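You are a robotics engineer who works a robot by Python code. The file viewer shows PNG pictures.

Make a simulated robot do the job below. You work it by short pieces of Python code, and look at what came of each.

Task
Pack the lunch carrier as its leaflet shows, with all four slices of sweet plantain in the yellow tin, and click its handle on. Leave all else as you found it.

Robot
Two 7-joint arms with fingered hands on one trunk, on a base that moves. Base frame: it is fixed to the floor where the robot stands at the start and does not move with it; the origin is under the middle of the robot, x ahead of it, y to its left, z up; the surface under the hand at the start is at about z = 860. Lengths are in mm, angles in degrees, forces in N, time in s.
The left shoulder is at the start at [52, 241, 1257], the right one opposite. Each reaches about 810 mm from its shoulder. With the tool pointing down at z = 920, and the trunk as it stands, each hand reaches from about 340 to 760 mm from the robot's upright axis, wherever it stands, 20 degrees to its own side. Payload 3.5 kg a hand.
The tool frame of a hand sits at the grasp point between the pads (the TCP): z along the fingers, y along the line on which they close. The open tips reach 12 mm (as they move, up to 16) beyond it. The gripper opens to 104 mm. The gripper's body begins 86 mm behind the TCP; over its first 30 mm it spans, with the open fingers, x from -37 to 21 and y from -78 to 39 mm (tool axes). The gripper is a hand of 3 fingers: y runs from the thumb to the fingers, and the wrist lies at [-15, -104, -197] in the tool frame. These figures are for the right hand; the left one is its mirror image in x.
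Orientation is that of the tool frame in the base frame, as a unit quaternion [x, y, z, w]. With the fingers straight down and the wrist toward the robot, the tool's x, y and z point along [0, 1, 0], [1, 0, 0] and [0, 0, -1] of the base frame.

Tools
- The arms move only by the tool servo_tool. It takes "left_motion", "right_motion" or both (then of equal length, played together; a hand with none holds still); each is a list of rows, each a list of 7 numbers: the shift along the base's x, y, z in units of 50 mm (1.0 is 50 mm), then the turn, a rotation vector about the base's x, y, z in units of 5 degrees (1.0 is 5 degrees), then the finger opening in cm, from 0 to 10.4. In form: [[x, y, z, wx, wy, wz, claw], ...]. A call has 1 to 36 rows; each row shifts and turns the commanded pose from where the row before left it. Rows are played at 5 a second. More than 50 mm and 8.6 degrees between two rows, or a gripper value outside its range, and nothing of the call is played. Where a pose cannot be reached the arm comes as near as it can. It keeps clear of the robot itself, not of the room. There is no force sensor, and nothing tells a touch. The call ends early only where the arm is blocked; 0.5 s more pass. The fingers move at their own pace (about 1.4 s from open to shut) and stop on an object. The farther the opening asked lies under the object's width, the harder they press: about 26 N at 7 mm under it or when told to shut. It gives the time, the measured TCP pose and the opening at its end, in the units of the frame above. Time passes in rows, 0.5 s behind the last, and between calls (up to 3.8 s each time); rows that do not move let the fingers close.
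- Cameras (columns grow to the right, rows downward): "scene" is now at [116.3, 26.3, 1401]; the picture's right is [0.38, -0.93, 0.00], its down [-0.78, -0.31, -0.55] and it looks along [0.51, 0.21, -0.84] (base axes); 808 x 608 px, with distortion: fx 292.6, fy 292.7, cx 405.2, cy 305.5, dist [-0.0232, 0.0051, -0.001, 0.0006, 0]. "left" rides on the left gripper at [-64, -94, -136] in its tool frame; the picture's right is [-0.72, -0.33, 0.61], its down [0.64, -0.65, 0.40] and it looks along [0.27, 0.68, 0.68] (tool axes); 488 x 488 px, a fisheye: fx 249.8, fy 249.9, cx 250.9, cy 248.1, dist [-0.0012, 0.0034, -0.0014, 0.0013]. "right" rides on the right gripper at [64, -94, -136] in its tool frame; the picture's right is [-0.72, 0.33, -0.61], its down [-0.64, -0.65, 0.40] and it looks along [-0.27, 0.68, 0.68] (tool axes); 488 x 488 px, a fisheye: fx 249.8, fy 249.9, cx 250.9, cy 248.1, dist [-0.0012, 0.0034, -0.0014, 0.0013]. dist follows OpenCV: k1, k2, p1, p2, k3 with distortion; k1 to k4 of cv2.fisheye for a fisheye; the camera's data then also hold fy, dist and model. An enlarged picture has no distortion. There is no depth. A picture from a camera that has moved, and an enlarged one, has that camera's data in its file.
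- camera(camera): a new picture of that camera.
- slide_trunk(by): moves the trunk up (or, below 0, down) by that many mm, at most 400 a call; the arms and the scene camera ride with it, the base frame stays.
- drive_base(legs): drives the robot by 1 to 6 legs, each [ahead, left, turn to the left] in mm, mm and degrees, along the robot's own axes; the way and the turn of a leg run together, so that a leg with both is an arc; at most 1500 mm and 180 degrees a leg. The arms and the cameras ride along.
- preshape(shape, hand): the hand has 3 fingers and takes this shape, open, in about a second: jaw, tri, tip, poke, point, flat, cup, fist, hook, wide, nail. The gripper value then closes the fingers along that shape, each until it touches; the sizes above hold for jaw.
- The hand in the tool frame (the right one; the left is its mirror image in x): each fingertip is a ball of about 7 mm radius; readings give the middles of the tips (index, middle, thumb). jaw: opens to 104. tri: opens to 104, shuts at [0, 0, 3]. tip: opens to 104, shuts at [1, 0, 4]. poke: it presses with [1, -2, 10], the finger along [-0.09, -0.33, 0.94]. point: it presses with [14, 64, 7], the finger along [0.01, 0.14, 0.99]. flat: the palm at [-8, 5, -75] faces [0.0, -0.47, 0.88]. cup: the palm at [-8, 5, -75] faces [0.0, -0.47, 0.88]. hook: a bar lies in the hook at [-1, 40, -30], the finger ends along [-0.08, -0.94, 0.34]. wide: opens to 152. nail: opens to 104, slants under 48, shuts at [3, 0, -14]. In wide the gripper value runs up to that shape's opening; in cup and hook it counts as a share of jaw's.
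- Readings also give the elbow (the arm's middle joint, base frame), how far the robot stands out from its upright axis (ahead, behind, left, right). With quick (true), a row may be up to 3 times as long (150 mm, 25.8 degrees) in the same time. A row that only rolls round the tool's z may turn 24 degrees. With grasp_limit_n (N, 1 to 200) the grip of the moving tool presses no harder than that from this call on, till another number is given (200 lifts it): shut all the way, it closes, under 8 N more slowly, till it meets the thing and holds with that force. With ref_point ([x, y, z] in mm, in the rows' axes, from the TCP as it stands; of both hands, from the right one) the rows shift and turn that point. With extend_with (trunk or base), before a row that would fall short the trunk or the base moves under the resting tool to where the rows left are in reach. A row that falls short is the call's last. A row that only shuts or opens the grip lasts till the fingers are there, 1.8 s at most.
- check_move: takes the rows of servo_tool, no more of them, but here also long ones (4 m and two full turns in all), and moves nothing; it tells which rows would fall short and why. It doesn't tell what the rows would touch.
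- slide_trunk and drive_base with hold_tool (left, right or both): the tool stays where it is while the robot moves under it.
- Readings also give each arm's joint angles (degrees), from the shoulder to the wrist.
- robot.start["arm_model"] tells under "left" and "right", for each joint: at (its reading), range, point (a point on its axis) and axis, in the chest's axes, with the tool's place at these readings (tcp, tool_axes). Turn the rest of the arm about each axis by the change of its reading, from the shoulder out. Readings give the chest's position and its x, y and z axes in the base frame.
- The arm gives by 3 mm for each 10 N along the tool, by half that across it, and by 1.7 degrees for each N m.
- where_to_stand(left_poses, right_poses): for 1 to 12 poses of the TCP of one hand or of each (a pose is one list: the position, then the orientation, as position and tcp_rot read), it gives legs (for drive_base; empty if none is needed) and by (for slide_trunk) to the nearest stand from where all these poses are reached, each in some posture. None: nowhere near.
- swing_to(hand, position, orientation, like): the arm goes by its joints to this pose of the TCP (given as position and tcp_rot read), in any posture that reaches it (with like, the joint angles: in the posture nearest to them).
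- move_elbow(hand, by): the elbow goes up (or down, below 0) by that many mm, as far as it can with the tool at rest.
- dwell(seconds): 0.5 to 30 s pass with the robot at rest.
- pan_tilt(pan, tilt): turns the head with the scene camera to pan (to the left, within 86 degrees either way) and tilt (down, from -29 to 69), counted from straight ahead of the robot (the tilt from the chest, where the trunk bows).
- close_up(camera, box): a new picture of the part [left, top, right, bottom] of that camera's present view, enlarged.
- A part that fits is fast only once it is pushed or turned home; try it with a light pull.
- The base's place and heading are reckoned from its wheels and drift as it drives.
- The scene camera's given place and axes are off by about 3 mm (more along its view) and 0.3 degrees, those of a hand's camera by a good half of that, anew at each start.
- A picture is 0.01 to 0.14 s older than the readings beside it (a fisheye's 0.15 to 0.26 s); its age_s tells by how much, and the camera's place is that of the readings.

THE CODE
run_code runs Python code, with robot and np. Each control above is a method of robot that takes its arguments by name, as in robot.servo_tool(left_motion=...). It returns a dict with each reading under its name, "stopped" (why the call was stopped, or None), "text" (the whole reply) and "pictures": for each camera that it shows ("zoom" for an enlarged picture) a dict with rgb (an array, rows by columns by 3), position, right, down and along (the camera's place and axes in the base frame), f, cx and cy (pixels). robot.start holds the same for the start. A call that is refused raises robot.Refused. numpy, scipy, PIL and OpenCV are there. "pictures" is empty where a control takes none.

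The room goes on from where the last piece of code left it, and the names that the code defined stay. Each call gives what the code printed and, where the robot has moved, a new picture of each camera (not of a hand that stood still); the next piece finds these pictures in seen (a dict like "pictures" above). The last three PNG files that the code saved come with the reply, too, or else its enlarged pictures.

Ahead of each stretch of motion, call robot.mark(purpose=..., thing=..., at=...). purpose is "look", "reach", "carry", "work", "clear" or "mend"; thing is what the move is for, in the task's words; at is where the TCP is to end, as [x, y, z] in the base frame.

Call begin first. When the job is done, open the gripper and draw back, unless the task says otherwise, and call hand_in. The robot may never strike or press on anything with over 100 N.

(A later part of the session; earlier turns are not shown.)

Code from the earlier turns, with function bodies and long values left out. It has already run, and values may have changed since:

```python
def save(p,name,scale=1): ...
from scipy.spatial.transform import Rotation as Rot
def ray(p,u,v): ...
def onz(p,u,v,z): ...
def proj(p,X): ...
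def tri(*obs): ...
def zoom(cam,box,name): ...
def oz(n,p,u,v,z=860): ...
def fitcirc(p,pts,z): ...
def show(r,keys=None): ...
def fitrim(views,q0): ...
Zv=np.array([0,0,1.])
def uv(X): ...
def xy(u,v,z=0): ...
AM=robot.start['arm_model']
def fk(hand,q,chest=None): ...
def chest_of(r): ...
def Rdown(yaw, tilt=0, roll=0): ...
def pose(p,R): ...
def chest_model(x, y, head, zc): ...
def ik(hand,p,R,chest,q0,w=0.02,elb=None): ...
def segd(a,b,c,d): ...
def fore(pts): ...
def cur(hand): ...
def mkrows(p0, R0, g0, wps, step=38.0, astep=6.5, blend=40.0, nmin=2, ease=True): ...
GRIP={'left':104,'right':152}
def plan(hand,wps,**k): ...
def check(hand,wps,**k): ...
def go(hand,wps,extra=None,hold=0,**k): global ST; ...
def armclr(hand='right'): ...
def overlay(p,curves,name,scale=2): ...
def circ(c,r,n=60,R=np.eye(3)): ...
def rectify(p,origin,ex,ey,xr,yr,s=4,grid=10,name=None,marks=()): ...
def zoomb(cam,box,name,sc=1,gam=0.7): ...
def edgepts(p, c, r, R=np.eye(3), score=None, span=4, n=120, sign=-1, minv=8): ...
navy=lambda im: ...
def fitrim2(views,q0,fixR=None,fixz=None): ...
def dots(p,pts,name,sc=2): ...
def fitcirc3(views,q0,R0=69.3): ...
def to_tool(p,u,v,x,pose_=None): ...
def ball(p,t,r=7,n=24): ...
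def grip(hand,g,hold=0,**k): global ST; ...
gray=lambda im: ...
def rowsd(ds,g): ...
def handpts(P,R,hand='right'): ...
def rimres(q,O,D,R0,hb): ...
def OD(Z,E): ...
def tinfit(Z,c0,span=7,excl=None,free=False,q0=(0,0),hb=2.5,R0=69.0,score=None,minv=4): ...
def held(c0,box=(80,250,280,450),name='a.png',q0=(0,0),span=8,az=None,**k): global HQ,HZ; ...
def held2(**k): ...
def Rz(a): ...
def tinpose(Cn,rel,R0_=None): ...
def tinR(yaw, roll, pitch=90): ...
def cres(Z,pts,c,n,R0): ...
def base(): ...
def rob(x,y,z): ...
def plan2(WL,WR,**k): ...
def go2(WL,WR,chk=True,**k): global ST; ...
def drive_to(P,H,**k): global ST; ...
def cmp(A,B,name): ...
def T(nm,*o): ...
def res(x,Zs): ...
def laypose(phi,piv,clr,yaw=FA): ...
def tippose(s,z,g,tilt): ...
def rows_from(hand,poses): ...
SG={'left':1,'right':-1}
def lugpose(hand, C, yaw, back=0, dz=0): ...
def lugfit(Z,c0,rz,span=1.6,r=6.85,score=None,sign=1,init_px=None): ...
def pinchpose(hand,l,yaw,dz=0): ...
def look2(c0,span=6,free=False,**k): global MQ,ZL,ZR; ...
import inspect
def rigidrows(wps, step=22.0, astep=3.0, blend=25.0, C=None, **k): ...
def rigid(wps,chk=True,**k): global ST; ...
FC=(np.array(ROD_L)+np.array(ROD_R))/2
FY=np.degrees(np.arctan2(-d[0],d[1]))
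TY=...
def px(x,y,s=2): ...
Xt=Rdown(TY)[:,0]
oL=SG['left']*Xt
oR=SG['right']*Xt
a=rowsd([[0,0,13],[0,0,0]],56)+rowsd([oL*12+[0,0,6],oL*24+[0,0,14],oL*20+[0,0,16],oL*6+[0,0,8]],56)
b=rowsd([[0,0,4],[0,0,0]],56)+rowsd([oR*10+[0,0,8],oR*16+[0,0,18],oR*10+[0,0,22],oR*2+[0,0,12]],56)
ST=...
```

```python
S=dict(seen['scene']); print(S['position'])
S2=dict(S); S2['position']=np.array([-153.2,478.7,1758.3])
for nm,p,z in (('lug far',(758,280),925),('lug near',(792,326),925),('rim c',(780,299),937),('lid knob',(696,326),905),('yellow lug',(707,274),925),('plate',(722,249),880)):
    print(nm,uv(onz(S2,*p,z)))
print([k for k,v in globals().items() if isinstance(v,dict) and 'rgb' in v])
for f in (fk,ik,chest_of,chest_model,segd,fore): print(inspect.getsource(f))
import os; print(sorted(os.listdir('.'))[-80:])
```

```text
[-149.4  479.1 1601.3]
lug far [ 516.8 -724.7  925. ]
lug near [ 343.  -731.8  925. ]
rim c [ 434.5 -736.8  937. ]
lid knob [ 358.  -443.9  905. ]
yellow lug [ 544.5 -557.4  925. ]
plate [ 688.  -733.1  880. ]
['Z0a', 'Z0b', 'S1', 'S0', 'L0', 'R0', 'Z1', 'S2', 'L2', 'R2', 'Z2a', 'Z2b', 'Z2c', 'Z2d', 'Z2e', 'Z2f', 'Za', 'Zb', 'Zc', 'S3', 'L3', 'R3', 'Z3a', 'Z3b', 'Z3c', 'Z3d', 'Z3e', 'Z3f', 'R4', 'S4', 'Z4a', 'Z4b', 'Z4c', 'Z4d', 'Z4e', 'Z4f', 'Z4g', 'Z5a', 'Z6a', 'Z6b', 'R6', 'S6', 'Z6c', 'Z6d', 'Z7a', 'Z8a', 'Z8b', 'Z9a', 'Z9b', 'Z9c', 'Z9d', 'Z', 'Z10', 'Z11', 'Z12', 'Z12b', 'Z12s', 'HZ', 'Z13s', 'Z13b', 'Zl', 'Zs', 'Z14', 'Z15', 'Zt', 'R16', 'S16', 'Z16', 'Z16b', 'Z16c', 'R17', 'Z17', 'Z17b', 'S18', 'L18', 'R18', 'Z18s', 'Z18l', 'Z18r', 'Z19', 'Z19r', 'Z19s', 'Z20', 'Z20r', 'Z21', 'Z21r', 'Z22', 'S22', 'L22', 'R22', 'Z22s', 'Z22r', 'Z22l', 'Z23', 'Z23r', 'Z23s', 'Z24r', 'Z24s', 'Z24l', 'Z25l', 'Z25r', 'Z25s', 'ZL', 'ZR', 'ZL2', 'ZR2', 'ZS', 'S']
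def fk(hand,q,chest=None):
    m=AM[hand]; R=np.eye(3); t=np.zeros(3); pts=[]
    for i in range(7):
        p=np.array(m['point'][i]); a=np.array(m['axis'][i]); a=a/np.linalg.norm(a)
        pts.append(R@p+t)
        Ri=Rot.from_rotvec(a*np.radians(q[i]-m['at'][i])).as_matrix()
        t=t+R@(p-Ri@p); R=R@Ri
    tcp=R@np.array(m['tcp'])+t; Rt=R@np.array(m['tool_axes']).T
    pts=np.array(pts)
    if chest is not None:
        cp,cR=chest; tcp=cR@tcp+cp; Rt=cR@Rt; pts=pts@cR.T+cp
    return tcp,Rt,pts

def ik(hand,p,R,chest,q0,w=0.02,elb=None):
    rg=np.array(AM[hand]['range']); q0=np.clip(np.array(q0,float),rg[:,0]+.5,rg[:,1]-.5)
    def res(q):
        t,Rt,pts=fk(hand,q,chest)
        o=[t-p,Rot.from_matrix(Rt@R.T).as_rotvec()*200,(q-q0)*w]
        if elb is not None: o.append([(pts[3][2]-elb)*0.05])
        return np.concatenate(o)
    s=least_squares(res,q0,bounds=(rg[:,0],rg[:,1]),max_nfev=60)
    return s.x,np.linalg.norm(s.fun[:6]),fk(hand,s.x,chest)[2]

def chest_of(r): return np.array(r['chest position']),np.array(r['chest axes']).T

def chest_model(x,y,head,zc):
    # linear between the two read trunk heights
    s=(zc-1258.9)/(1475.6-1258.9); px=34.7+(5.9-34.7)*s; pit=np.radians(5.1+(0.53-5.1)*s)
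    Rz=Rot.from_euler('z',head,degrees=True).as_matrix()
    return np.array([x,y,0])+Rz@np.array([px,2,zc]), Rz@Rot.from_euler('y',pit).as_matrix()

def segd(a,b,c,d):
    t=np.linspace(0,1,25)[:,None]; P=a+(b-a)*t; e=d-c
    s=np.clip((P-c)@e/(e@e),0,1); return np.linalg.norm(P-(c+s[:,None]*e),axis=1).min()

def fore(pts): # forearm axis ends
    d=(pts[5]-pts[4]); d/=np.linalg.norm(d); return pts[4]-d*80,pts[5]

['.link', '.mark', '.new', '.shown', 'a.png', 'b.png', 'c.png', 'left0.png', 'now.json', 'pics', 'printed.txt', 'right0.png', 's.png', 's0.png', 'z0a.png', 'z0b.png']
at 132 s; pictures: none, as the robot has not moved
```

```python
print(AM['left']['range'],AM['right']['range'])
TH=17.5
BC=xy(432,-730,930); BY=TH-87.7
def chestm(P,H,zc):
    return np.array([P[0],P[1],0])+Rz(H)@np.array([4,2,zc]), Rz(H)
qL0=[15,18,-38,90,8,-46,68]; qR0=[20,15,-40,87,35,-45,20]
for u0,v0,h in ((-20,-450,-50),(-20,-400,-55),(-20,-450,-60),(-20,-500,-50),(-20,-520,-40),(-20,-380,-65),(-20,-580,-35)):
    for zc,dz in ((1420,0),(1420,250)):
        ch=chestm(xy(u0,v0),h+TH,zc); s=f'{u0},{v0},{h} dz{dz} '
        for hand,q0 in (('left',qL0),('right',qR0)):
            p,R=lugpose(hand,BC+[0,0,dz],BY); q,e,pts=ik(hand,p,R,ch,q0)
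            s+=f'| {hand} e{e:.0f} {q.round(0).astype(int).tolist()} elb {uv(pts[3]).round(0).astype(int).tolist()} '
        print(s)
```

```text
[[-66.0, 170.0], [-23.0, 147.0], [-147.0, 147.0], [2.0, 144.0], [-164.0, 164.0], [-115.0, 115.0], [-172.0, 172.0]] [[-66.0, 170.0], [-23.0, 147.0], [-147.0, 147.0], [2.0, 144.0], [-164.0, 164.0], [-115.0, 115.0], [-172.0, 172.0]]
-20,-450,-50 dz0 | left e43 [51, 15, -31, 11, 91, -58, -63] elb [389, -458, 1254] | right e0 [18, -15, -51, 57, -41, -57, 118] elb [-44, -638, 1153] 
-20,-450,-50 dz250 | left e0 [56, 22, -11, 49, 68, -92, -27] elb [423, -435, 1285] | right e0 [21, -22, -44, 99, -35, -93, 84] elb [-12, -627, 1173] 
-20,-400,-55 dz0 | left e49 [51, 16, -28, 11, 89, -55, -60] elb [391, -439, 1255] | right e0 [24, -17, -49, 48, -37, -49, 115] elb [-37, -603, 1170] 
-20,-400,-55 dz250 | left e0 [59, 22, -9, 42, 66, -89, -28] elb [427, -428, 1298] | right e0 [27, -21, -41, 92, -28, -89, 81] elb [-16, -601, 1184] 
-20,-450,-60 dz0 | left e21 [46, 24, -18, 11, 86, -64, -65] elb [413, -483, 1248] | right e0 [23, -22, -59, 43, -38, -51, 121] elb [-36, -624, 1178] 
-20,-450,-60 dz250 | left e0 [41, 36, -4, 67, 76, -92, -18] elb [445, -421, 1254] | right e0 [28, -23, -54, 90, -25, -92, 90] elb [-22, -644, 1192] 
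-20,-500,-50 dz0 | left e27 [49, 19, -27, 11, 89, -64, -66] elb [398, -488, 1250] | right e0 [16, -17, -58, 56, -42, -61, 124] elb [-42, -670, 1154] 
-20,-500,-50 dz250 | left e0 [47, 29, -9, 62, 74, -94, -23] elb [427, -438, 1260] | right e0 [20, -23, -53, 98, -37, -98, 90] elb [-10, -667, 1174] 
-20,-520,-40 dz0 | left e44 [52, 12, -41, 11, 96, -60, -66] elb [374, -477, 1255] | right e0 [12, -12, -54, 65, -45, -68, 126] elb [-40, -700, 1140] 
-20,-520,-40 dz250 | left e0 [58, 17, -13, 47, 67, -95, -31] elb [406, -456, 1289] | right e0 [15, -22, -48, 105, -45, -101, 89] elb [-1, -674, 1163] 
-20,-380,-65 dz0 | left e34 [47, 24, -20, 11, 89, -58, -61] elb [409, -453, 1251] | right e6 [42, -23, -89, 29, -8, -42, 132] elb [-20, -602, 1221] 
-20,-380,-65 dz250 | left e0 [47, 34, -5, 57, 72, -89, -20] elb [447, -414, 1270] | right e0 [35, -23, -49, 81, -18, -84, 85] elb [-29, -599, 1210] 
-20,-580,-35 dz0 | left e40 [53, 13, -49, 11, 102, -64, -69] elb [369, -502, 1254] | right e0 [11, -15, -59, 64, -46, -75, 134] elb [-23, -747, 1143] 
-20,-580,-35 dz250 | left e0 [56, 18, -13, 51, 70, -99, -32] elb [396, -472, 1280] | right e0 [15, -23, -55, 104, -49, -107, 96] elb [12, -723, 1165]
at 132 s; pictures: none, as the robot has not moved
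```

```python
LEAN=29
def f2(P,H,zc,C,yaw):
    ch=chest_model(P[0],P[1],H,zc); s=''
    for hand,q0 in (('left',qL0),('right',qR0)):
        p,R=lugpose(hand,C,yaw); q,e,pts=ik(hand,p,R,ch,q0)
        s+=f'| {hand[0]} e{e:.0f} {q.round(0).astype(int).tolist()} elb {uv(pts[3]).round(0).astype(int).tolist()} '
    return s
for u0,v0,h in ((-15,-480,-50),(-15,-480,-60),(-15,-550,-50),(-15,-550,-60),(-15,-620,-50),(-15,-620,-40)):
    for zc,dz in ((1340,0),(1340,120),(1380,0)):
        print(u0,v0,h,zc,dz,f2(xy(u0,v0),h+TH,zc,BC+[0,0,dz],BY))
print('place')
for u0,v0,h in ((-20,375,4.4),(-80,370,4.4),(-140,365,4.4)):
    for zc,z in ((1340,1182),(1340,1240),(1340,997),(1380,1240),(1380,997)):
        print(u0,v0,h,zc,z,f2(xy(u0,v0),h+TH,zc,np.array([FC[0],FC[1],z]),FY))
```

```text
-15 -480 -50 1340 0 | l e0 [43, 21, -9, 43, 68, -78, -45] elb [409, -448, 1140] | r e0 [12, -17, -51, 81, -42, -74, 102] elb [-46, -645, 1063] 
-15 -480 -50 1340 120 | l e0 [44, 28, -12, 67, 73, -88, -24] elb [431, -420, 1154] | r e0 [16, -22, -50, 97, -41, -92, 88] elb [-19, -641, 1077] 
-15 -480 -50 1380 0 | l e1 [54, 16, -2, 13, 61, -71, -63] elb [416, -489, 1221] | r e0 [14, -16, -52, 71, -42, -69, 109] elb [-46, -651, 1104] 
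-15 -480 -60 1340 0 | l e0 [27, 32, -2, 61, 75, -77, -38] elb [421, -428, 1117] | r e0 [15, -22, -57, 72, -40, -70, 101] elb [-47, -631, 1077] 
-15 -480 -60 1340 120 | l e0 [29, 40, -1, 80, 79, -86, -19] elb [447, -408, 1142] | r e0 [24, -23, -60, 89, -31, -92, 93] elb [-24, -659, 1093] 
-15 -480 -60 1380 0 | l e0 [30, 28, -1, 47, 73, -75, -48] elb [413, -450, 1158] | r e0 [17, -22, -58, 62, -40, -64, 109] elb [-44, -636, 1121] 
-15 -550 -50 1340 0 | l e0 [31, 29, -6, 60, 74, -81, -42] elb [404, -447, 1117] | r e0 [11, -20, -60, 77, -45, -80, 110] elb [-41, -693, 1068] 
-15 -550 -50 1340 120 | l e0 [33, 36, -6, 79, 79, -90, -23] elb [428, -426, 1141] | r e0 [18, -23, -63, 94, -40, -100, 99] elb [-11, -706, 1083] 
-15 -550 -50 1380 0 | l e0 [34, 25, -5, 46, 71, -78, -52] elb [399, -470, 1159] | r e0 [12, -20, -61, 68, -44, -74, 117] elb [-38, -698, 1110] 
-15 -550 -60 1340 0 | l e0 [14, 37, 6, 72, 80, -80, -38] elb [412, -436, 1109] | r e0 [17, -23, -72, 70, -37, -79, 114] elb [-40, -698, 1082] 
-15 -550 -60 1340 120 | l e0 [15, 44, 12, 89, 83, -89, -21] elb [436, -421, 1134] | r e0 [36, -23, -80, 87, -17, -103, 114] elb [-1, -764, 1117] 
-15 -550 -60 1380 0 | l e0 [17, 34, 5, 61, 78, -77, -46] elb [406, -453, 1144] | r e0 [21, -23, -78, 60, -32, -74, 123] elb [-33, -709, 1128] 
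-15 -620 -50 1340 0 | l e0 [20, 35, 0, 69, 79, -84, -43] elb [394, -460, 1110] | r e0 [19, -23, -79, 70, -34, -91, 126] elb [-10, -773, 1083] 
-15 -620 -50 1340 120 | l e0 [21, 42, 4, 87, 84, -93, -25] elb [416, -440, 1136] | r e4 [45, -23, -90, 89, -4, -115, 134] elb [55, -850, 1140] 
-15 -620 -50 1380 0 | l e0 [22, 32, -1, 58, 77, -82, -51] elb [390, -478, 1147] | r e1 [26, -23, -89, 61, -23, -87, 138] elb [5, -790, 1134] 
-15 -620 -40 1340 0 | l e0 [36, 25, -10, 55, 73, -86, -48] elb [385, -476, 1121] | r e0 [9, -21, -64, 77, -48, -89, 120] elb [-19, -756, 1069] 
-15 -620 -40 1340 120 | l e0 [38, 32, -10, 75, 79, -95, -28] elb [405, -452, 1143] | r e0 [19, -23, -69, 94, -42, -110, 110] elb [21, -775, 1085] 
-15 -620 -40 1380 0 | l e0 [39, 21, -8, 40, 68, -82, -58] elb [384, -501, 1169] | r e0 [11, -21, -65, 67, -46, -84, 127] elb [-15, -760, 1111] 
place
-20 375 4.4 1340 1182 | l e0 [43, 29, -31, 130, 41, -94, 67] elb [185, 767, 1144] | r e0 [38, 21, -23, 131, 37, -100, 59] elb [231, 55, 1118] 
-20 375 4.4 1340 1240 | l e0 [53, 26, -29, 129, 48, -103, 70] elb [221, 759, 1178] | r e0 [49, 21, -23, 130, 44, -108, 64] elb [272, 60, 1158] 
-20 375 4.4 1340 997 | l e0 [20, 32, -39, 117, 24, -62, 59] elb [91, 772, 1091] | r e0 [11, 20, -24, 117, 23, -68, 43] elb [113, 53, 1058] 
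-20 375 4.4 1380 1240 | l e0 [45, 28, -30, 129, 44, -96, 67] elb [193, 764, 1195] | r e0 [41, 21, -23, 129, 40, -102, 60] elb [240, 56, 1171] 
-20 375 4.4 1380 997 | l e0 [18, 31, -41, 110, 23, -55, 58] elb [80, 766, 1127] | r e0 [8, 19, -25, 110, 23, -61, 40] elb [99, 56, 1095] 
-80 370 4.4 1340 1182 | l e0 [47, 26, -31, 116, 42, -89, 59] elb [147, 748, 1155] | r e0 [44, 20, -25, 116, 38, -94, 53] elb [194, 59, 1137] 
-80 370 4.4 1340 1240 | l e0 [56, 23, -29, 115, 46, -97, 61] elb [175, 740, 1187] | r e0 [53, 20, -24, 115, 43, -101, 57] elb [225, 63, 1173] 
-80 370 4.4 1340 997 | l e0 [29, 28, -39, 104, 30, -60, 53] elb [72, 750, 1099] | r e0 [22, 19, -26, 104, 28, -65, 41] elb [104, 59, 1072] 
-80 370 4.4 1380 1240 | l e0 [49, 25, -31, 115, 43, -91, 59] elb [152, 744, 1206] | r e0 [46, 20, -25, 115, 40, -95, 54] elb [201, 60, 1189] 
-80 370 4.4 1380 997 | l e0 [27, 27, -41, 97, 29, -52, 52] elb [64, 743, 1134] | r e0 [20, 18, -27, 97, 27, -58, 38] elb [92, 64, 1108] 
-140 365 4.4 1340 1182 | l e0 [53, 21, -31, 100, 42, -84, 51] elb [111, 723, 1171] | r e0 [50, 18, -26, 101, 39, -87, 48] elb [158, 68, 1160] 
-140 365 4.4 1340 1240 | l e0 [60, 19, -29, 100, 45, -91, 52] elb [133, 717, 1202] | r e0 [59, 17, -26, 100, 42, -93, 50] elb [182, 72, 1194] 
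-140 365 4.4 1340 997 | l e0 [37, 22, -38, 88, 35, -56, 45] elb [53, 721, 1112] | r e0 [32, 16, -28, 88, 32, -61, 37] elb [90, 71, 1094] 
-140 365 4.4 1380 1240 | l e0 [55, 20, -31, 99, 43, -86, 51] elb [115, 719, 1222] | r e0 [53, 18, -26, 99, 40, -88, 48] elb [162, 69, 1212] 
-140 365 4.4 1380 997 | l e0 [35, 21, -40, 80, 35, -49, 42] elb [46, 712, 1148] | r e0 [31, 15, -29, 81, 32, -53, 34] elb [82, 77, 1131]
at 132 s; pictures: none, as the robot has not moved
```

```python
def drive_path(pts,**k):
    global ST
    b,h=base(); legs=[]
    for P,H in pts:
        th=H-h; P=np.array([P[0],P[1],0.]); d=Rz(-h-th/2)@(P-b)/np.sinc(np.radians(th)/2/np.pi)
        legs.append([float(d[0]),float(d[1]),float(th)]); b,h=P,H
    ST=robot.drive_base(legs=legs,**k)
    b,h=base(); print('legs',np.round(legs,1).tolist(),'stopped',ST['stopped'],'base table',uv(b[:2]),'heading table',h-TH,'t',ST['t'])
def transfer(p,R,P,H):
    # pose that the tool must have now so that it is (p,R) after the base stands at P,H
    b,h=base(); Q=Rz(h-H); P=np.array([P[0],P[1],0.])
    return b+Q@(np.array(p,float)-P),Q@R
PB=xy(-20,-520); HB=TH-57
W={}
for hand in ('left','right'):
    p,R=lugpose(hand,BC,BY,back=30); p[2]=1205
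    p1,R1=transfer(p,R,PB,HB); p0,R0=cur(hand); print(hand,uv(p0),uv(p1))
    mid=p0+[0,0,0]; mid[2]=1165; mid[:2]+=SG[hand]*Rdown(TY)[:2,0]*8
    W[hand]=[(mid,R0,56),(p1,R1,56)]
a,b=plan2(W['left'],W['right']); c=robot.check_move(left_motion=a,right_motion=b); print(len(a),c['text'])
```

```text
left [410.1 561.5 982.1] [ 454.3  757.4 1205. ]
right [429.  281.  989.9] [ 319.6  606.7 1205. ]
16 every row is in reach
left fingertips at the last pose, as now bent (base frame): [[234.0, 836.0, 1204.0], [240.0, 850.0, 1196.0], [171.0, 871.0, 1202.0]]
right fingertips at the last pose, as now bent (base frame): [[154.0, 669.0, 1204.0], [149.0, 655.0, 1195.0], [88.0, 693.0, 1202.0]]
at 132 s; pictures: scene
```

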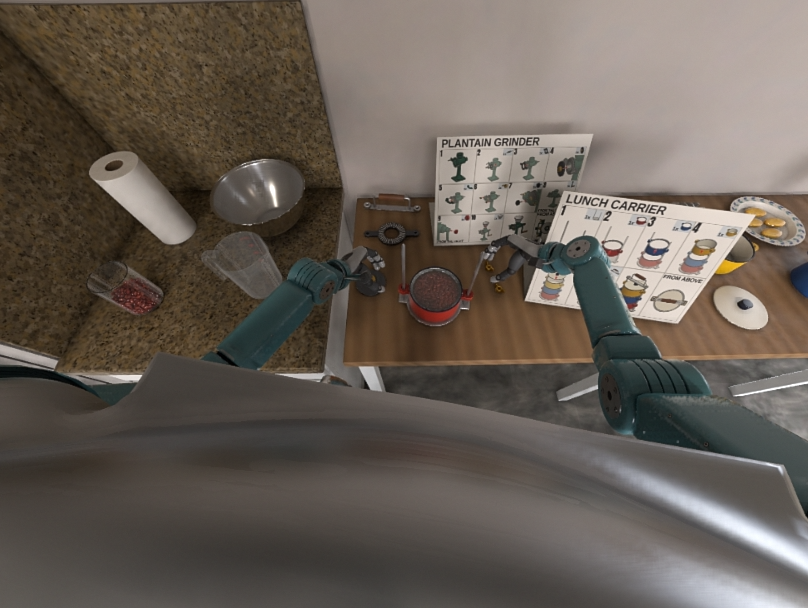

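```python
robot.mark(purpose='reach',thing='blue tin',at=list(map(float,lugpose('left',BC,BY)[0])))
r=go2(W['left'],W['right'],chk=False)
if r['stopped'] is None:
    drive_path([(xy(-75,0),TH-31),(PB,HB)])
    ST=robot.pan_tilt(pan=30,tilt=55)
    show(ST,['position','joint ang','elbow','robot x'])
```

```text
stopped None t 135.3 chest [-221.8, 459.7, 1462.7]
left [ 202.9  857.1 1205.9] err [-2.6 -1.8  0.9] [ 0.  -0.3  0. ] grip 56.6 [35.5, 46.6, -10.4, 75.5, 87.7, -86.6, -19.3] elbow [-111.3, 929.7, 1305.3]
right [ 120.6  676.7 1203.4] err [-1.8  2.  -1.6] [ 0.1 -0.1 -0. ] grip 55.3 [45.5, -17.4, -75.7, 94.3, -5.1, -109.6, 115.8] elbow [13.1, 363.5, 1271.0]
legs [[185.0, -471.1, -19.9], [404.2, -338.7, -26.0]] stopped None base table [ -29.4 -502. ] heading table -56.1 t 141.4
stopped None
left_position [710.2, -515.9, 1206.3]
left_joint angles [35.5, 46.6, -10.4, 75.6, 87.6, -86.5, -19.1]
left_elbow [542.7, -240.2, 1307.4]
right_position [521.7, -583.0, 1205.8]
right_joint angles [45.3, -17.3, -75.6, 94.4, -5.0, -109.5, 115.6]
right_elbow [219.8, -728.6, 1267.2]
robot x, y, heading [123.0, -487.8, -38.6]
chest position [126.4, -492.2, 1463.6]
at 143 s; pictures: scene, right, left
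```

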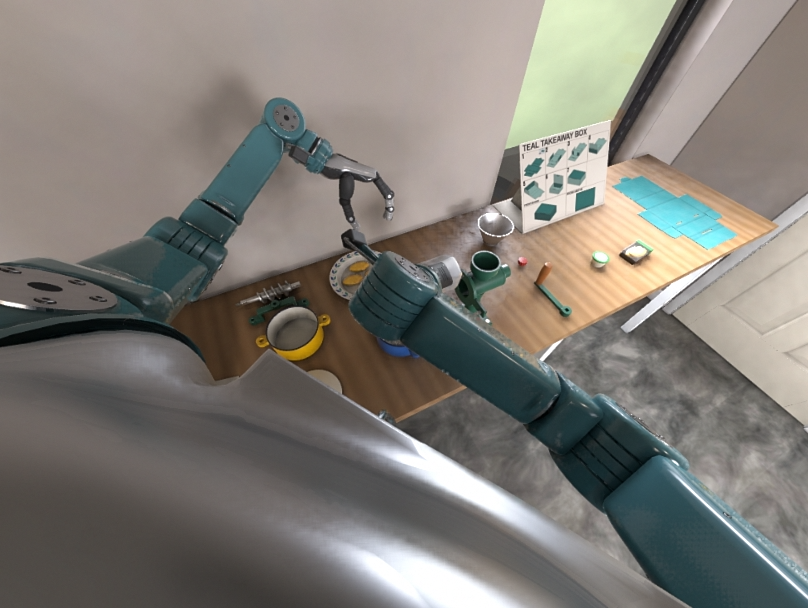

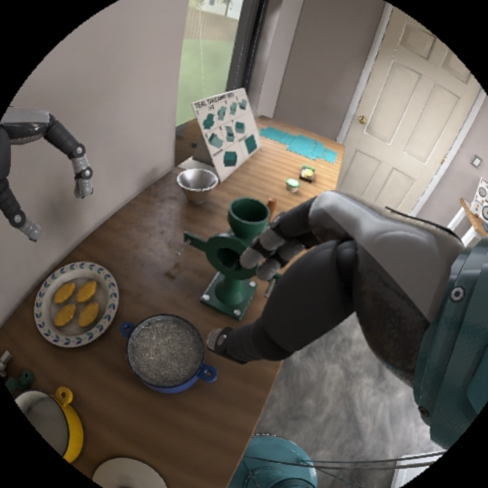

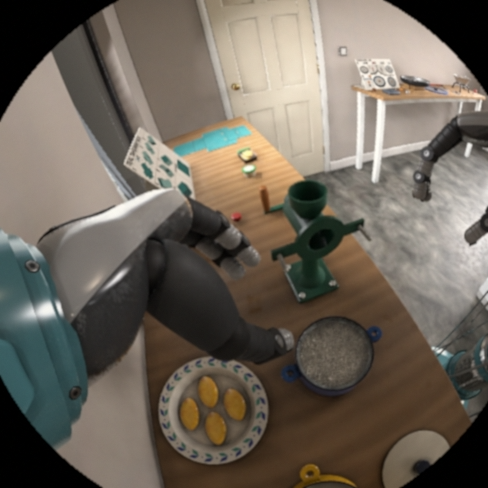

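```python
L30=seen['left']; R30=seen['right']
ZL=zoomb('left',[272,295,392,415],'a.png',2); ZR=zoomb('right',[108,295,228,415],'b.png',2)
T('centre',(L30,334,352),(R30,166,351)); T('far lug',(L30,289,374),(R30,127,328)); T('near lug',(L30,375,333),(R30,208,373))
T('grinder hopper',(L30,307,192),(R30,249,211)); T('grinder prong',(L30,275,252),(R30,187,237))
T('plate',(L30,213,410),(R30,76,305)); T('yellow lug',(L30,309,472),(R30,63,396))
```

```text
centre [ 622.8 -561.5  909.6] table [ 425.2 -722.8  909.6] [2.8, 2.8]
far lug [ 707.1 -531.1  907.6] table [ 514.7 -719.2  907.6] [0.8, 0.8]
near lug [ 540.7 -586.   913.5] table [ 339.5 -721.5  913.5] [1.5, 1.5]
grinder hopper [ 645.1 -766.2 1108.2] table [ 384.9 -924.7 1108.2] [1.6, 1.6]
grinder prong [ 710.1 -694.6 1046.6] table [ 468.3 -876.  1046.6] [3.3, 3.3]
plate [ 858.9 -467.6  858.4] table [ 678.5 -704.3  858.4] [2.7, 2.7]
yellow lug [ 678.  -348.9  906.3] table [ 541.8 -536.6  906.3] [4.0, 4.0]
at 143 s; pictures: a.png, b.png
```

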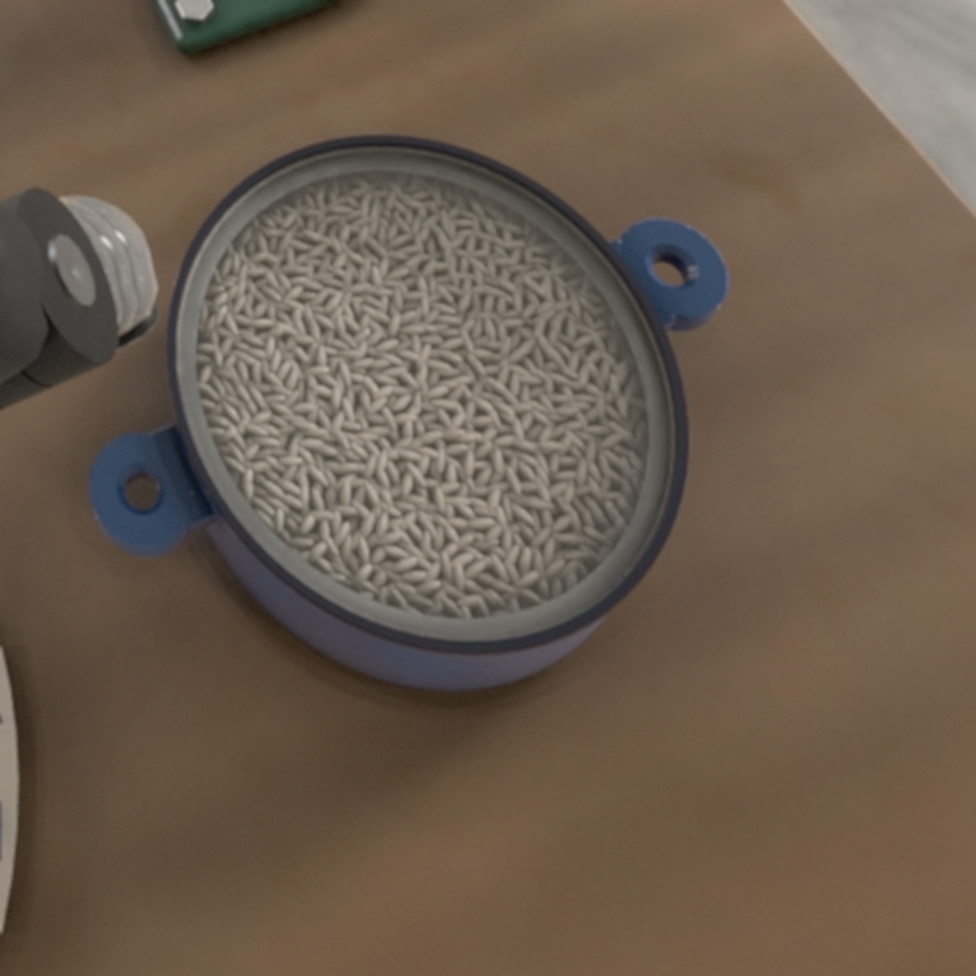

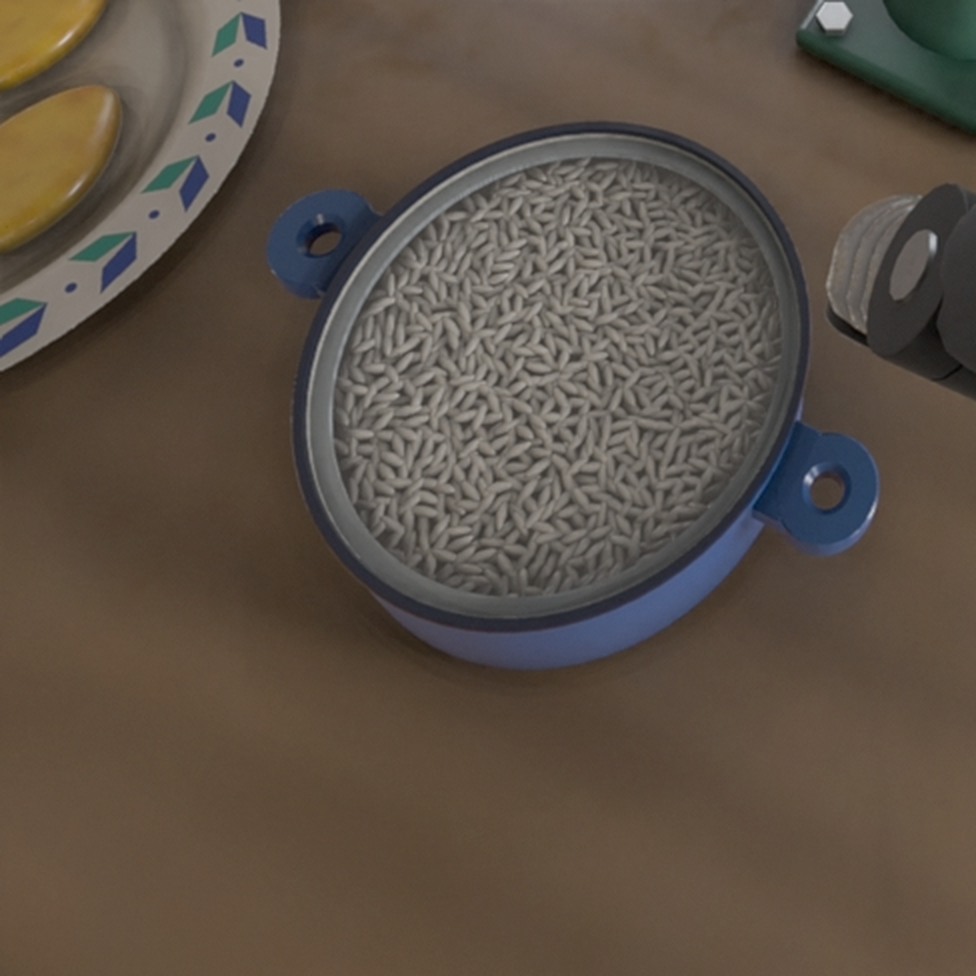

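```python
def dark(im): return -255*((im[...,0]*.3+im[...,1]*.5+im[...,2]*.2)/255.)**.7
fl=T('far',(ZL,*px(142,490)),(ZR,*px(322,237))); nl=T('near',(ZL,*px(670,268)),(ZR,*px(827,489)))
for nm,Z,p1,p2 in (('L',ZL,(142,490),(670,268)),('R',ZR,(322,237),(827,489))):
    c0=(onz(Z,*px(*p1),917)+onz(Z,*px(*p2),917))/2; c0[2]=929
    q,E=tinfit(Z,c0,span=4,hb=3.7,score=dark)
    a_,b_=onz(Z,*px(*p1),q[2]-12),onz(Z,*px(*p2),q[2]-12); d=a_-b_
    print(nm,a_,b_,np.linalg.norm(d),'yaw',np.degrees(np.arctan2(-d[0],d[1])))
    dots(Z,E,nm+'.png')
```

```text
far [ 705.  -531.1  909.4] table [ 512.7 -718.5  909.4] [1.6, 1.6]
near [ 540.3 -587.7  907.5] table [ 338.6 -723.   907.5] [1.7, 1.7]
rim [ 625.1 -557.2  933.6    0.     0. ] [0.06, 0.12, 0.34] 112
L [ 705.  -529.7  921.6] [ 545.4 -584.2  921.6] 168.7059996987622 yaw -71.14892182818242
rim [ 618.5 -556.2  933.     0.     0. ] [0.05, 0.12, 0.26] 116
R [ 698.4 -528.8  921. ] [ 537.9 -583.5  921. ] 169.5502228724316 yaw -71.18426844288804
at 143 s; pictures: L.png, R.png
```

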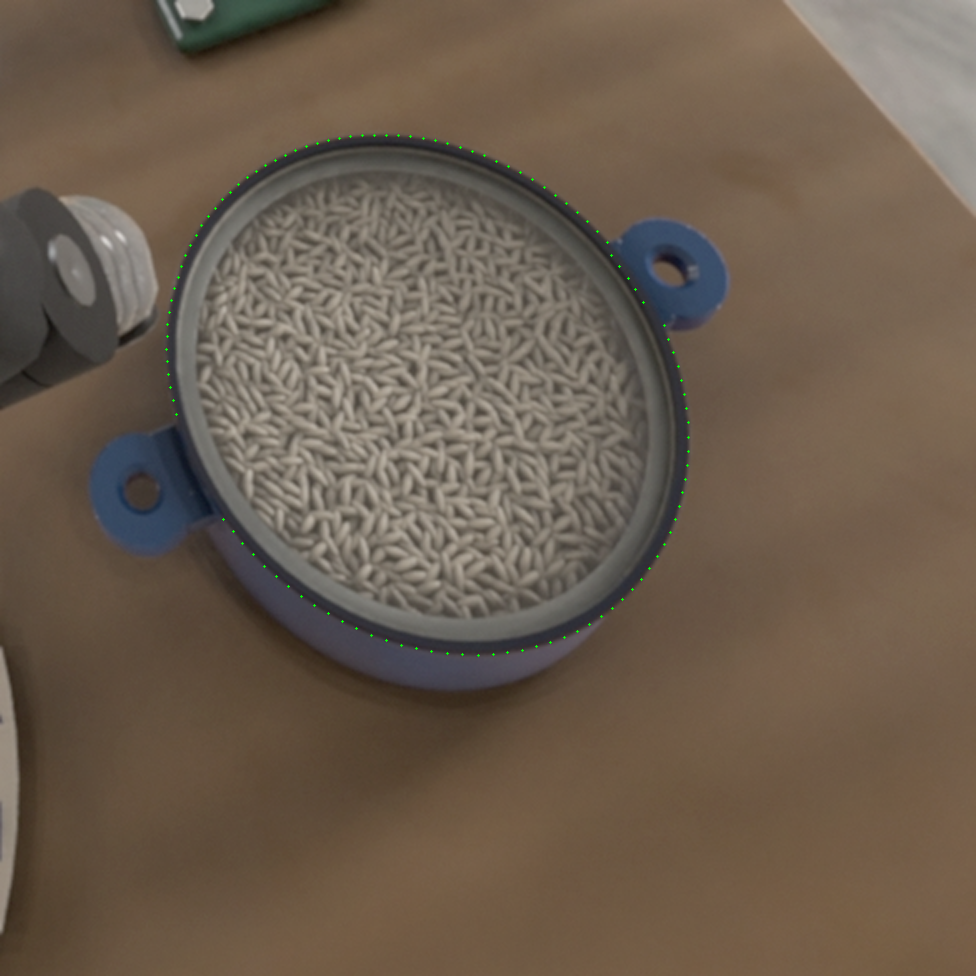

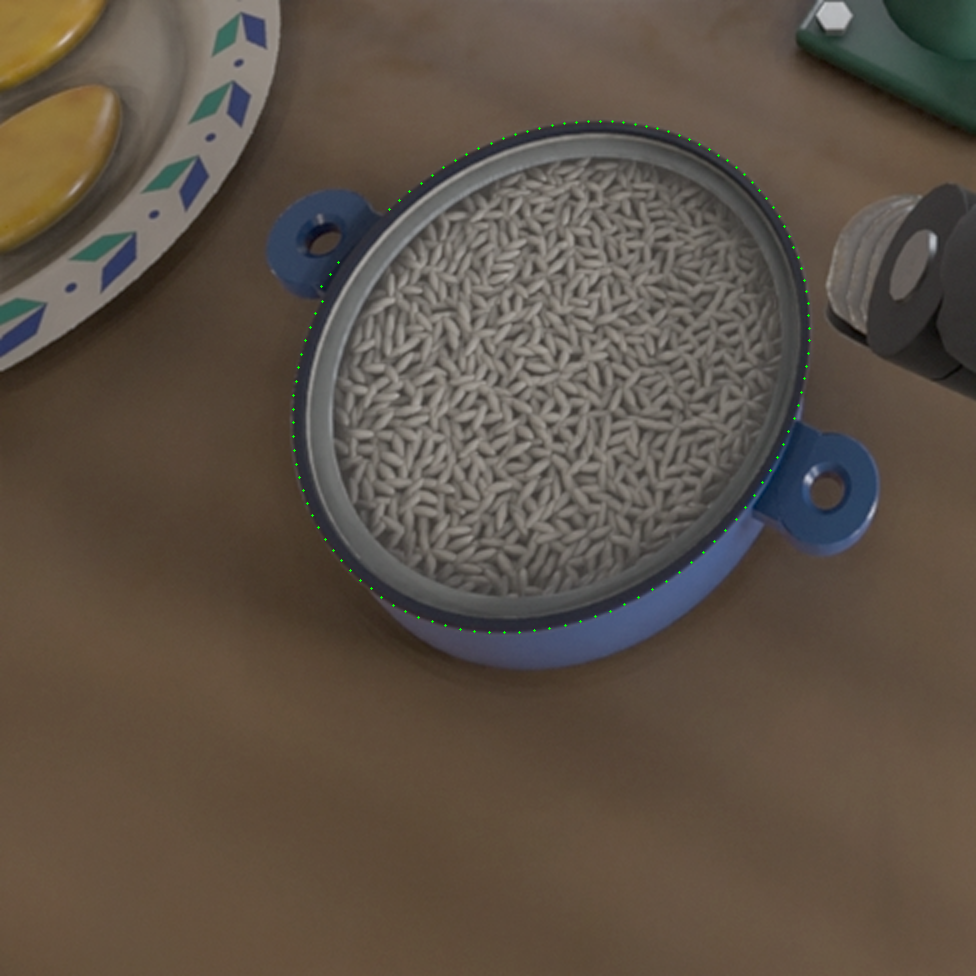

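```python
BC=np.array([622,-557,930.]); TY=BY=-71.2
robot.mark(purpose='reach',thing='blue tin',at=list(map(float,lugpose('left',BC,BY)[0])))
ST=robot.slide_trunk(by=-85); show(ST,['position','joint ang','elbow'])
W={}
for hand in ('left','right'):
    p,R=lugpose(hand,BC,BY,back=38); W[hand]=[(p,R,52)]
r=go2(W['left'],W['right'])
if r: look2(BC,span=8,score=dark)
```

```text
stopped None
left_position [710.0, -514.2, 1122.9]
left_joint angles [34.5, 45.6, -6.5, 77.9, 85.8, -88.5, -18.4]
left_elbow [540.2, -247.2, 1211.0]
right_position [520.2, -582.5, 1120.5]
right_joint angles [65.5, -15.2, -89.3, 95.6, 18.9, -108.5, 137.2]
right_elbow [264.1, -771.3, 1254.3]
chest position [131.8, -498.4, 1378.2]
stopped None t 146.0 chest [132.1, -498.6, 1377.8]
left [ 718.8 -524.9  945.5] err [-2.5 -1.7 -2.8] [0.1 0.  0.1] grip 52.0 [37.4, 33.0, -11.9, 42.3, 80.9, -77.1, -49.3] elbow [533.6, -308.1, 1186.4]
right [ 524.4 -590.6  949.4] err [1.7 0.2 1.1] [-0.1 -0.3  0.3] grip 53.1 [41.8, -13.9, -93.7, 73.4, -5.1, -87.1, 136.1] elbow [202.1, -732.5, 1152.2]
rim [ 623.6 -556.9  928.     0.     0. ] [0.12, 0.31, 0.58] 105
left tips radial,tangential,height [[93.0, 33.2, 17.5], [107.8, 33.2, 8.2], [99.0, -33.5, 15.4]]
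rim [ 621.4 -556.2  926.5    0.     0. ] [0.17, 0.63, 1.49] 94
right tips radial,tangential,height [[95.2, 35.9, 22.2], [110.5, 34.9, 13.8], [101.5, -32.3, 20.1]]
at 146 s; pictures: scene, right, left, a.png, b.png
```

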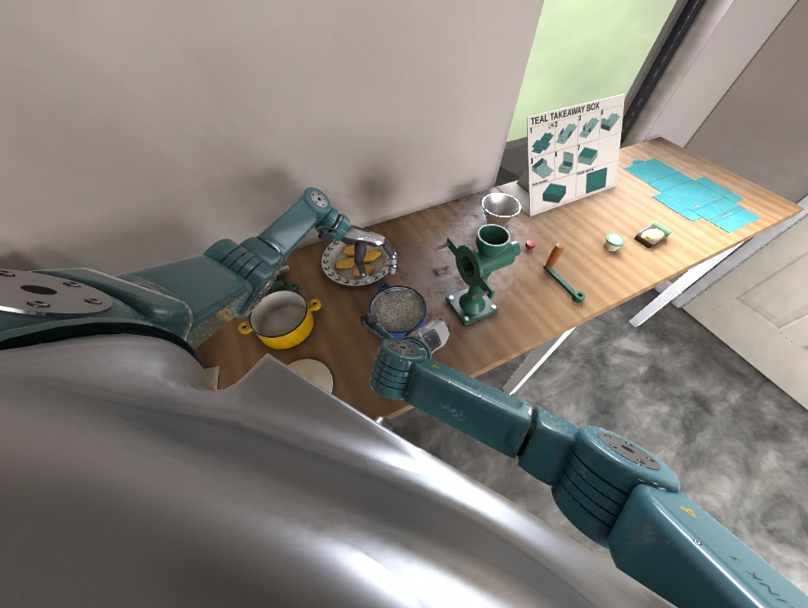

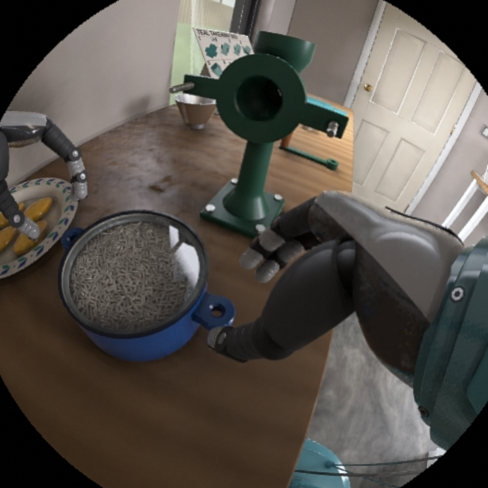

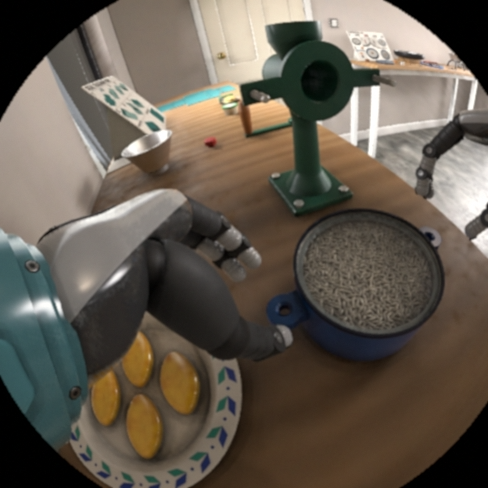

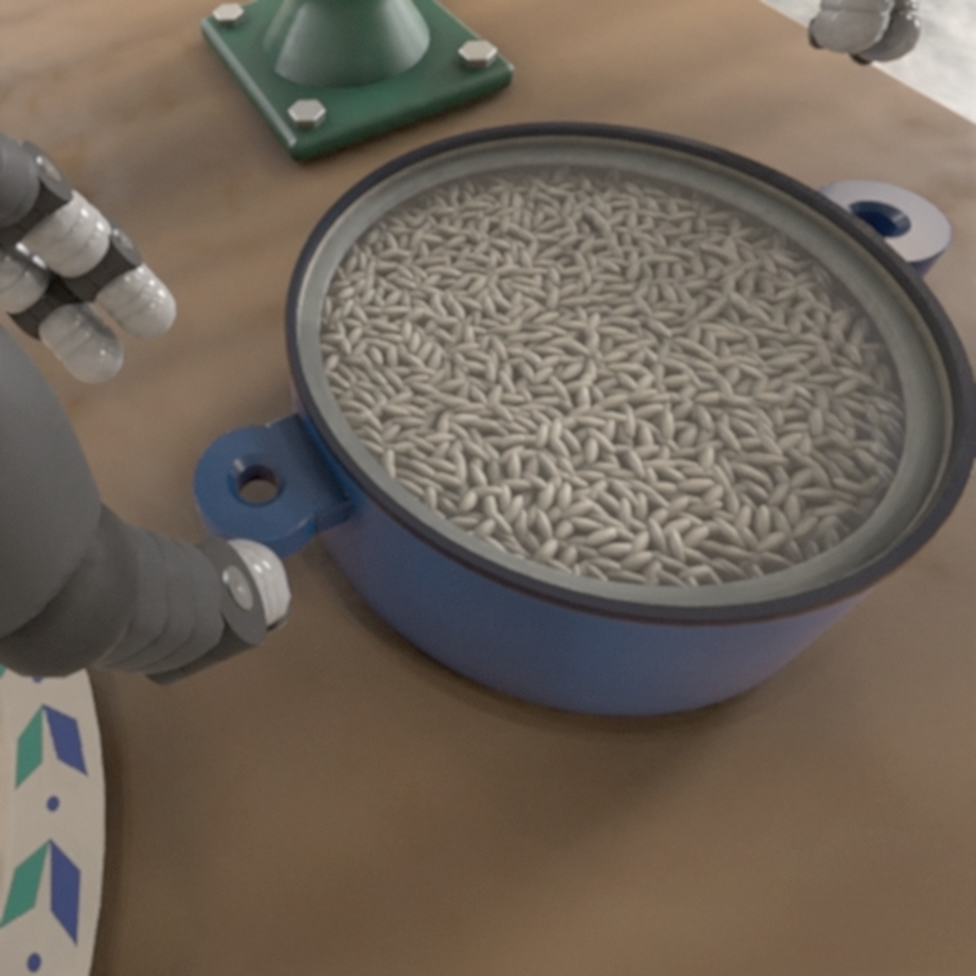

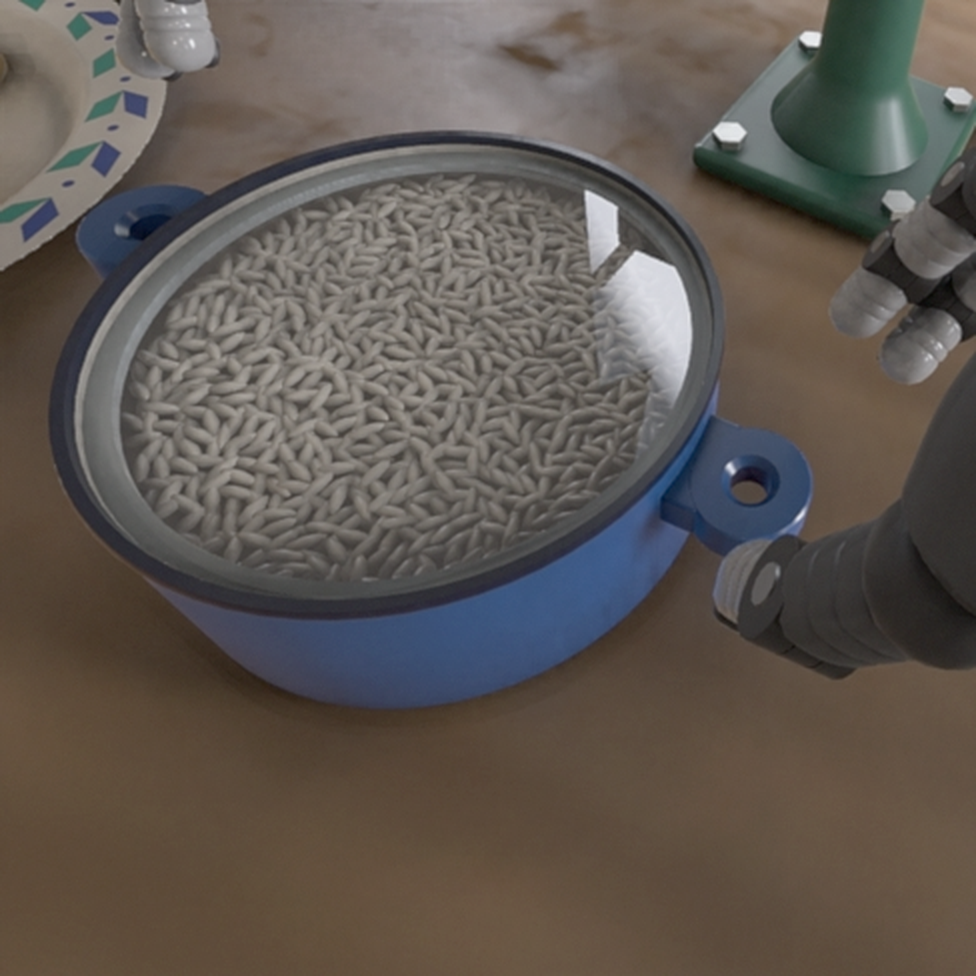

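```python
q,E=tinfit(ZR,np.array([621.4,-556.2,927.5]),span=2.5,hb=3.7,score=dark,excl=lambda x,y:(x>270 and y<190)); dots(ZR,E,'b.png'); MQ['right']=q
def laststep(hand,Z,pix,zrim,yaw,dz=-6.5):
    l=onz(Z,*px(*pix),zrim-12); p,R=cur(hand); out=SG[hand]*Rdown(yaw)[:,0]
    tgt=l-out*0.7+[0,0,dz]-R[:,2]*3.5
    print(hand,'lug',l,'step',tgt-p,'(radial,tang,z)',((tgt-p)@np.stack([out,Rdown(yaw)[:,1],Zv],1)))
    return tgt-p
dL=laststep('left',ZL,(255,480),MQ['left'][2],TY); dR=laststep('right',ZR,(751,482),MQ['right'][2],TY)
for h in ('left','right'): print(h,Rot.from_matrix(cur(h)[1]@lugpose(h,BC,BY)[1].T).as_rotvec()*57.3)
print('yaw check',[np.degrees(np.arctan2(-d[0],d[1])) for d in (onz(ZL,*px(255,480),916)-onz(ZL,*px(879,217),916), onz(ZR,*px(147,221),916)-onz(ZR,*px(751,482),916))])
```

```text
rim [ 619.3 -556.6  929.6    0.     0. ] [0.08, 0.16, 0.56] 86
left lug [ 704.  -529.5  916. ] step [-13.8  -4.3 -32.9] (radial,tang,z) [-14.5  -0.4 -32.9]
right lug [ 538.6 -583.9  917.6] step [ 13.3   6.4 -35.2] (radial,tang,z) [-14.6  -1.8 -35.2]
left [0.1 0.  0.1]
right [-0.1 -0.3  0.3]
yaw check [np.float64(-71.17460579844236), np.float64(-71.30399992178303)]
at 146 s; pictures: b.png
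```

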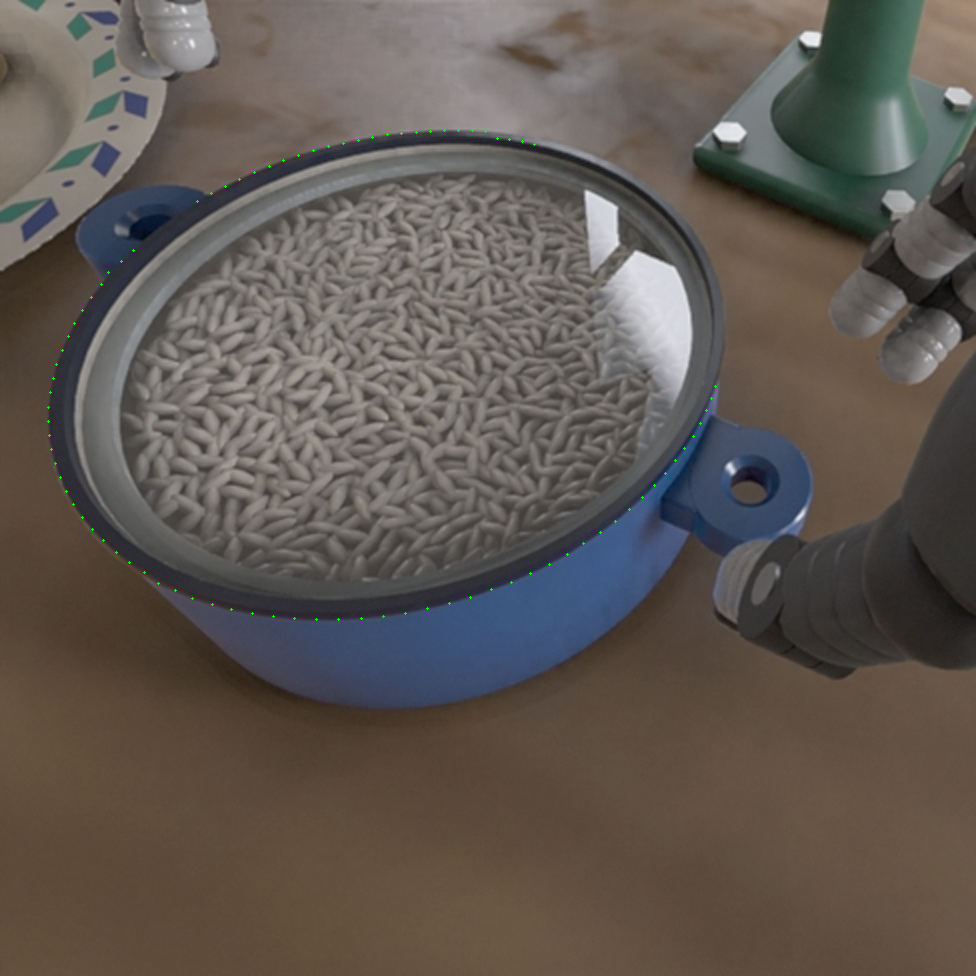

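```python
W={'left':[(cur('left')[0]+dL,cur('left')[1],46)],'right':[(cur('right')[0]+dR,cur('right')[1],46)]}
r=go2(W['left'],W['right'],step=15)
def look2b(c0,span=4,free=False,exR=None,exL=None,score=dark):
    global ZL,ZR,MQ
    ZL=zoomb('left',[215,185,425,395],'a.png',2); ZR=zoomb('right',[70,185,280,395],'b.png',2); MQ={}
    for hand,Z,ex in (('left',ZL,exL),('right',ZR,exR)):
        q,E=tinfit(Z,c0,span=span,hb=3.7,free=free,score=score,excl=ex); MQ[hand]=q; sg=SG[hand]; out=sg*Rdown(TY)[:,0]
        p,R=cur(hand); tips=np.array(ST[hand+'_fingertips'])@R.T+p
        print(hand,'tips radial,tangential,height',((tips-q[:3])@np.stack([out,Rdown(TY)[:,1],Zv],1)).round(1).tolist())
look2b(np.array([621.5,-556.7,929]),exR=lambda x,y:(x>280 and y<170))
```

```text
right hand would fall short: row 4 (row 4: the arm would meet the robot's body; short by 7.0 mm and 0.0 degrees; the last pose is in reach with the trunk moved by -100.0 mm; with extend_with the robot looks for a place from which the rows are in reach)
left fingertips at the last pose, as now bent (base frame): [[711.0, -563.0, 912.0], [725.0, -558.0, 904.0], [695.0, -498.0, 910.0]]
right fingertips at the last pose, as now bent (base frame): [[555.0, -615.0, 912.0], [541.0, -619.0, 904.0], [528.0, -552.0, 910.0]]
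rim [ 623.6 -556.9  928.     0.     0. ] [0.12, 0.32, 0.58] 106
left tips radial,tangential,height [[93.0, 33.2, 17.4], [107.8, 33.2, 8.2], [99.0, -33.5, 15.4]]
rim [ 619.3 -556.6  929.6    0.     0. ] [0.1, 0.21, 2.6] 90
right tips radial,tangential,height [[93.0, 36.1, 19.0], [108.4, 35.1, 10.6], [99.3, -32.0, 16.9]]
at 146 s; pictures: scene, a.png, b.png
```

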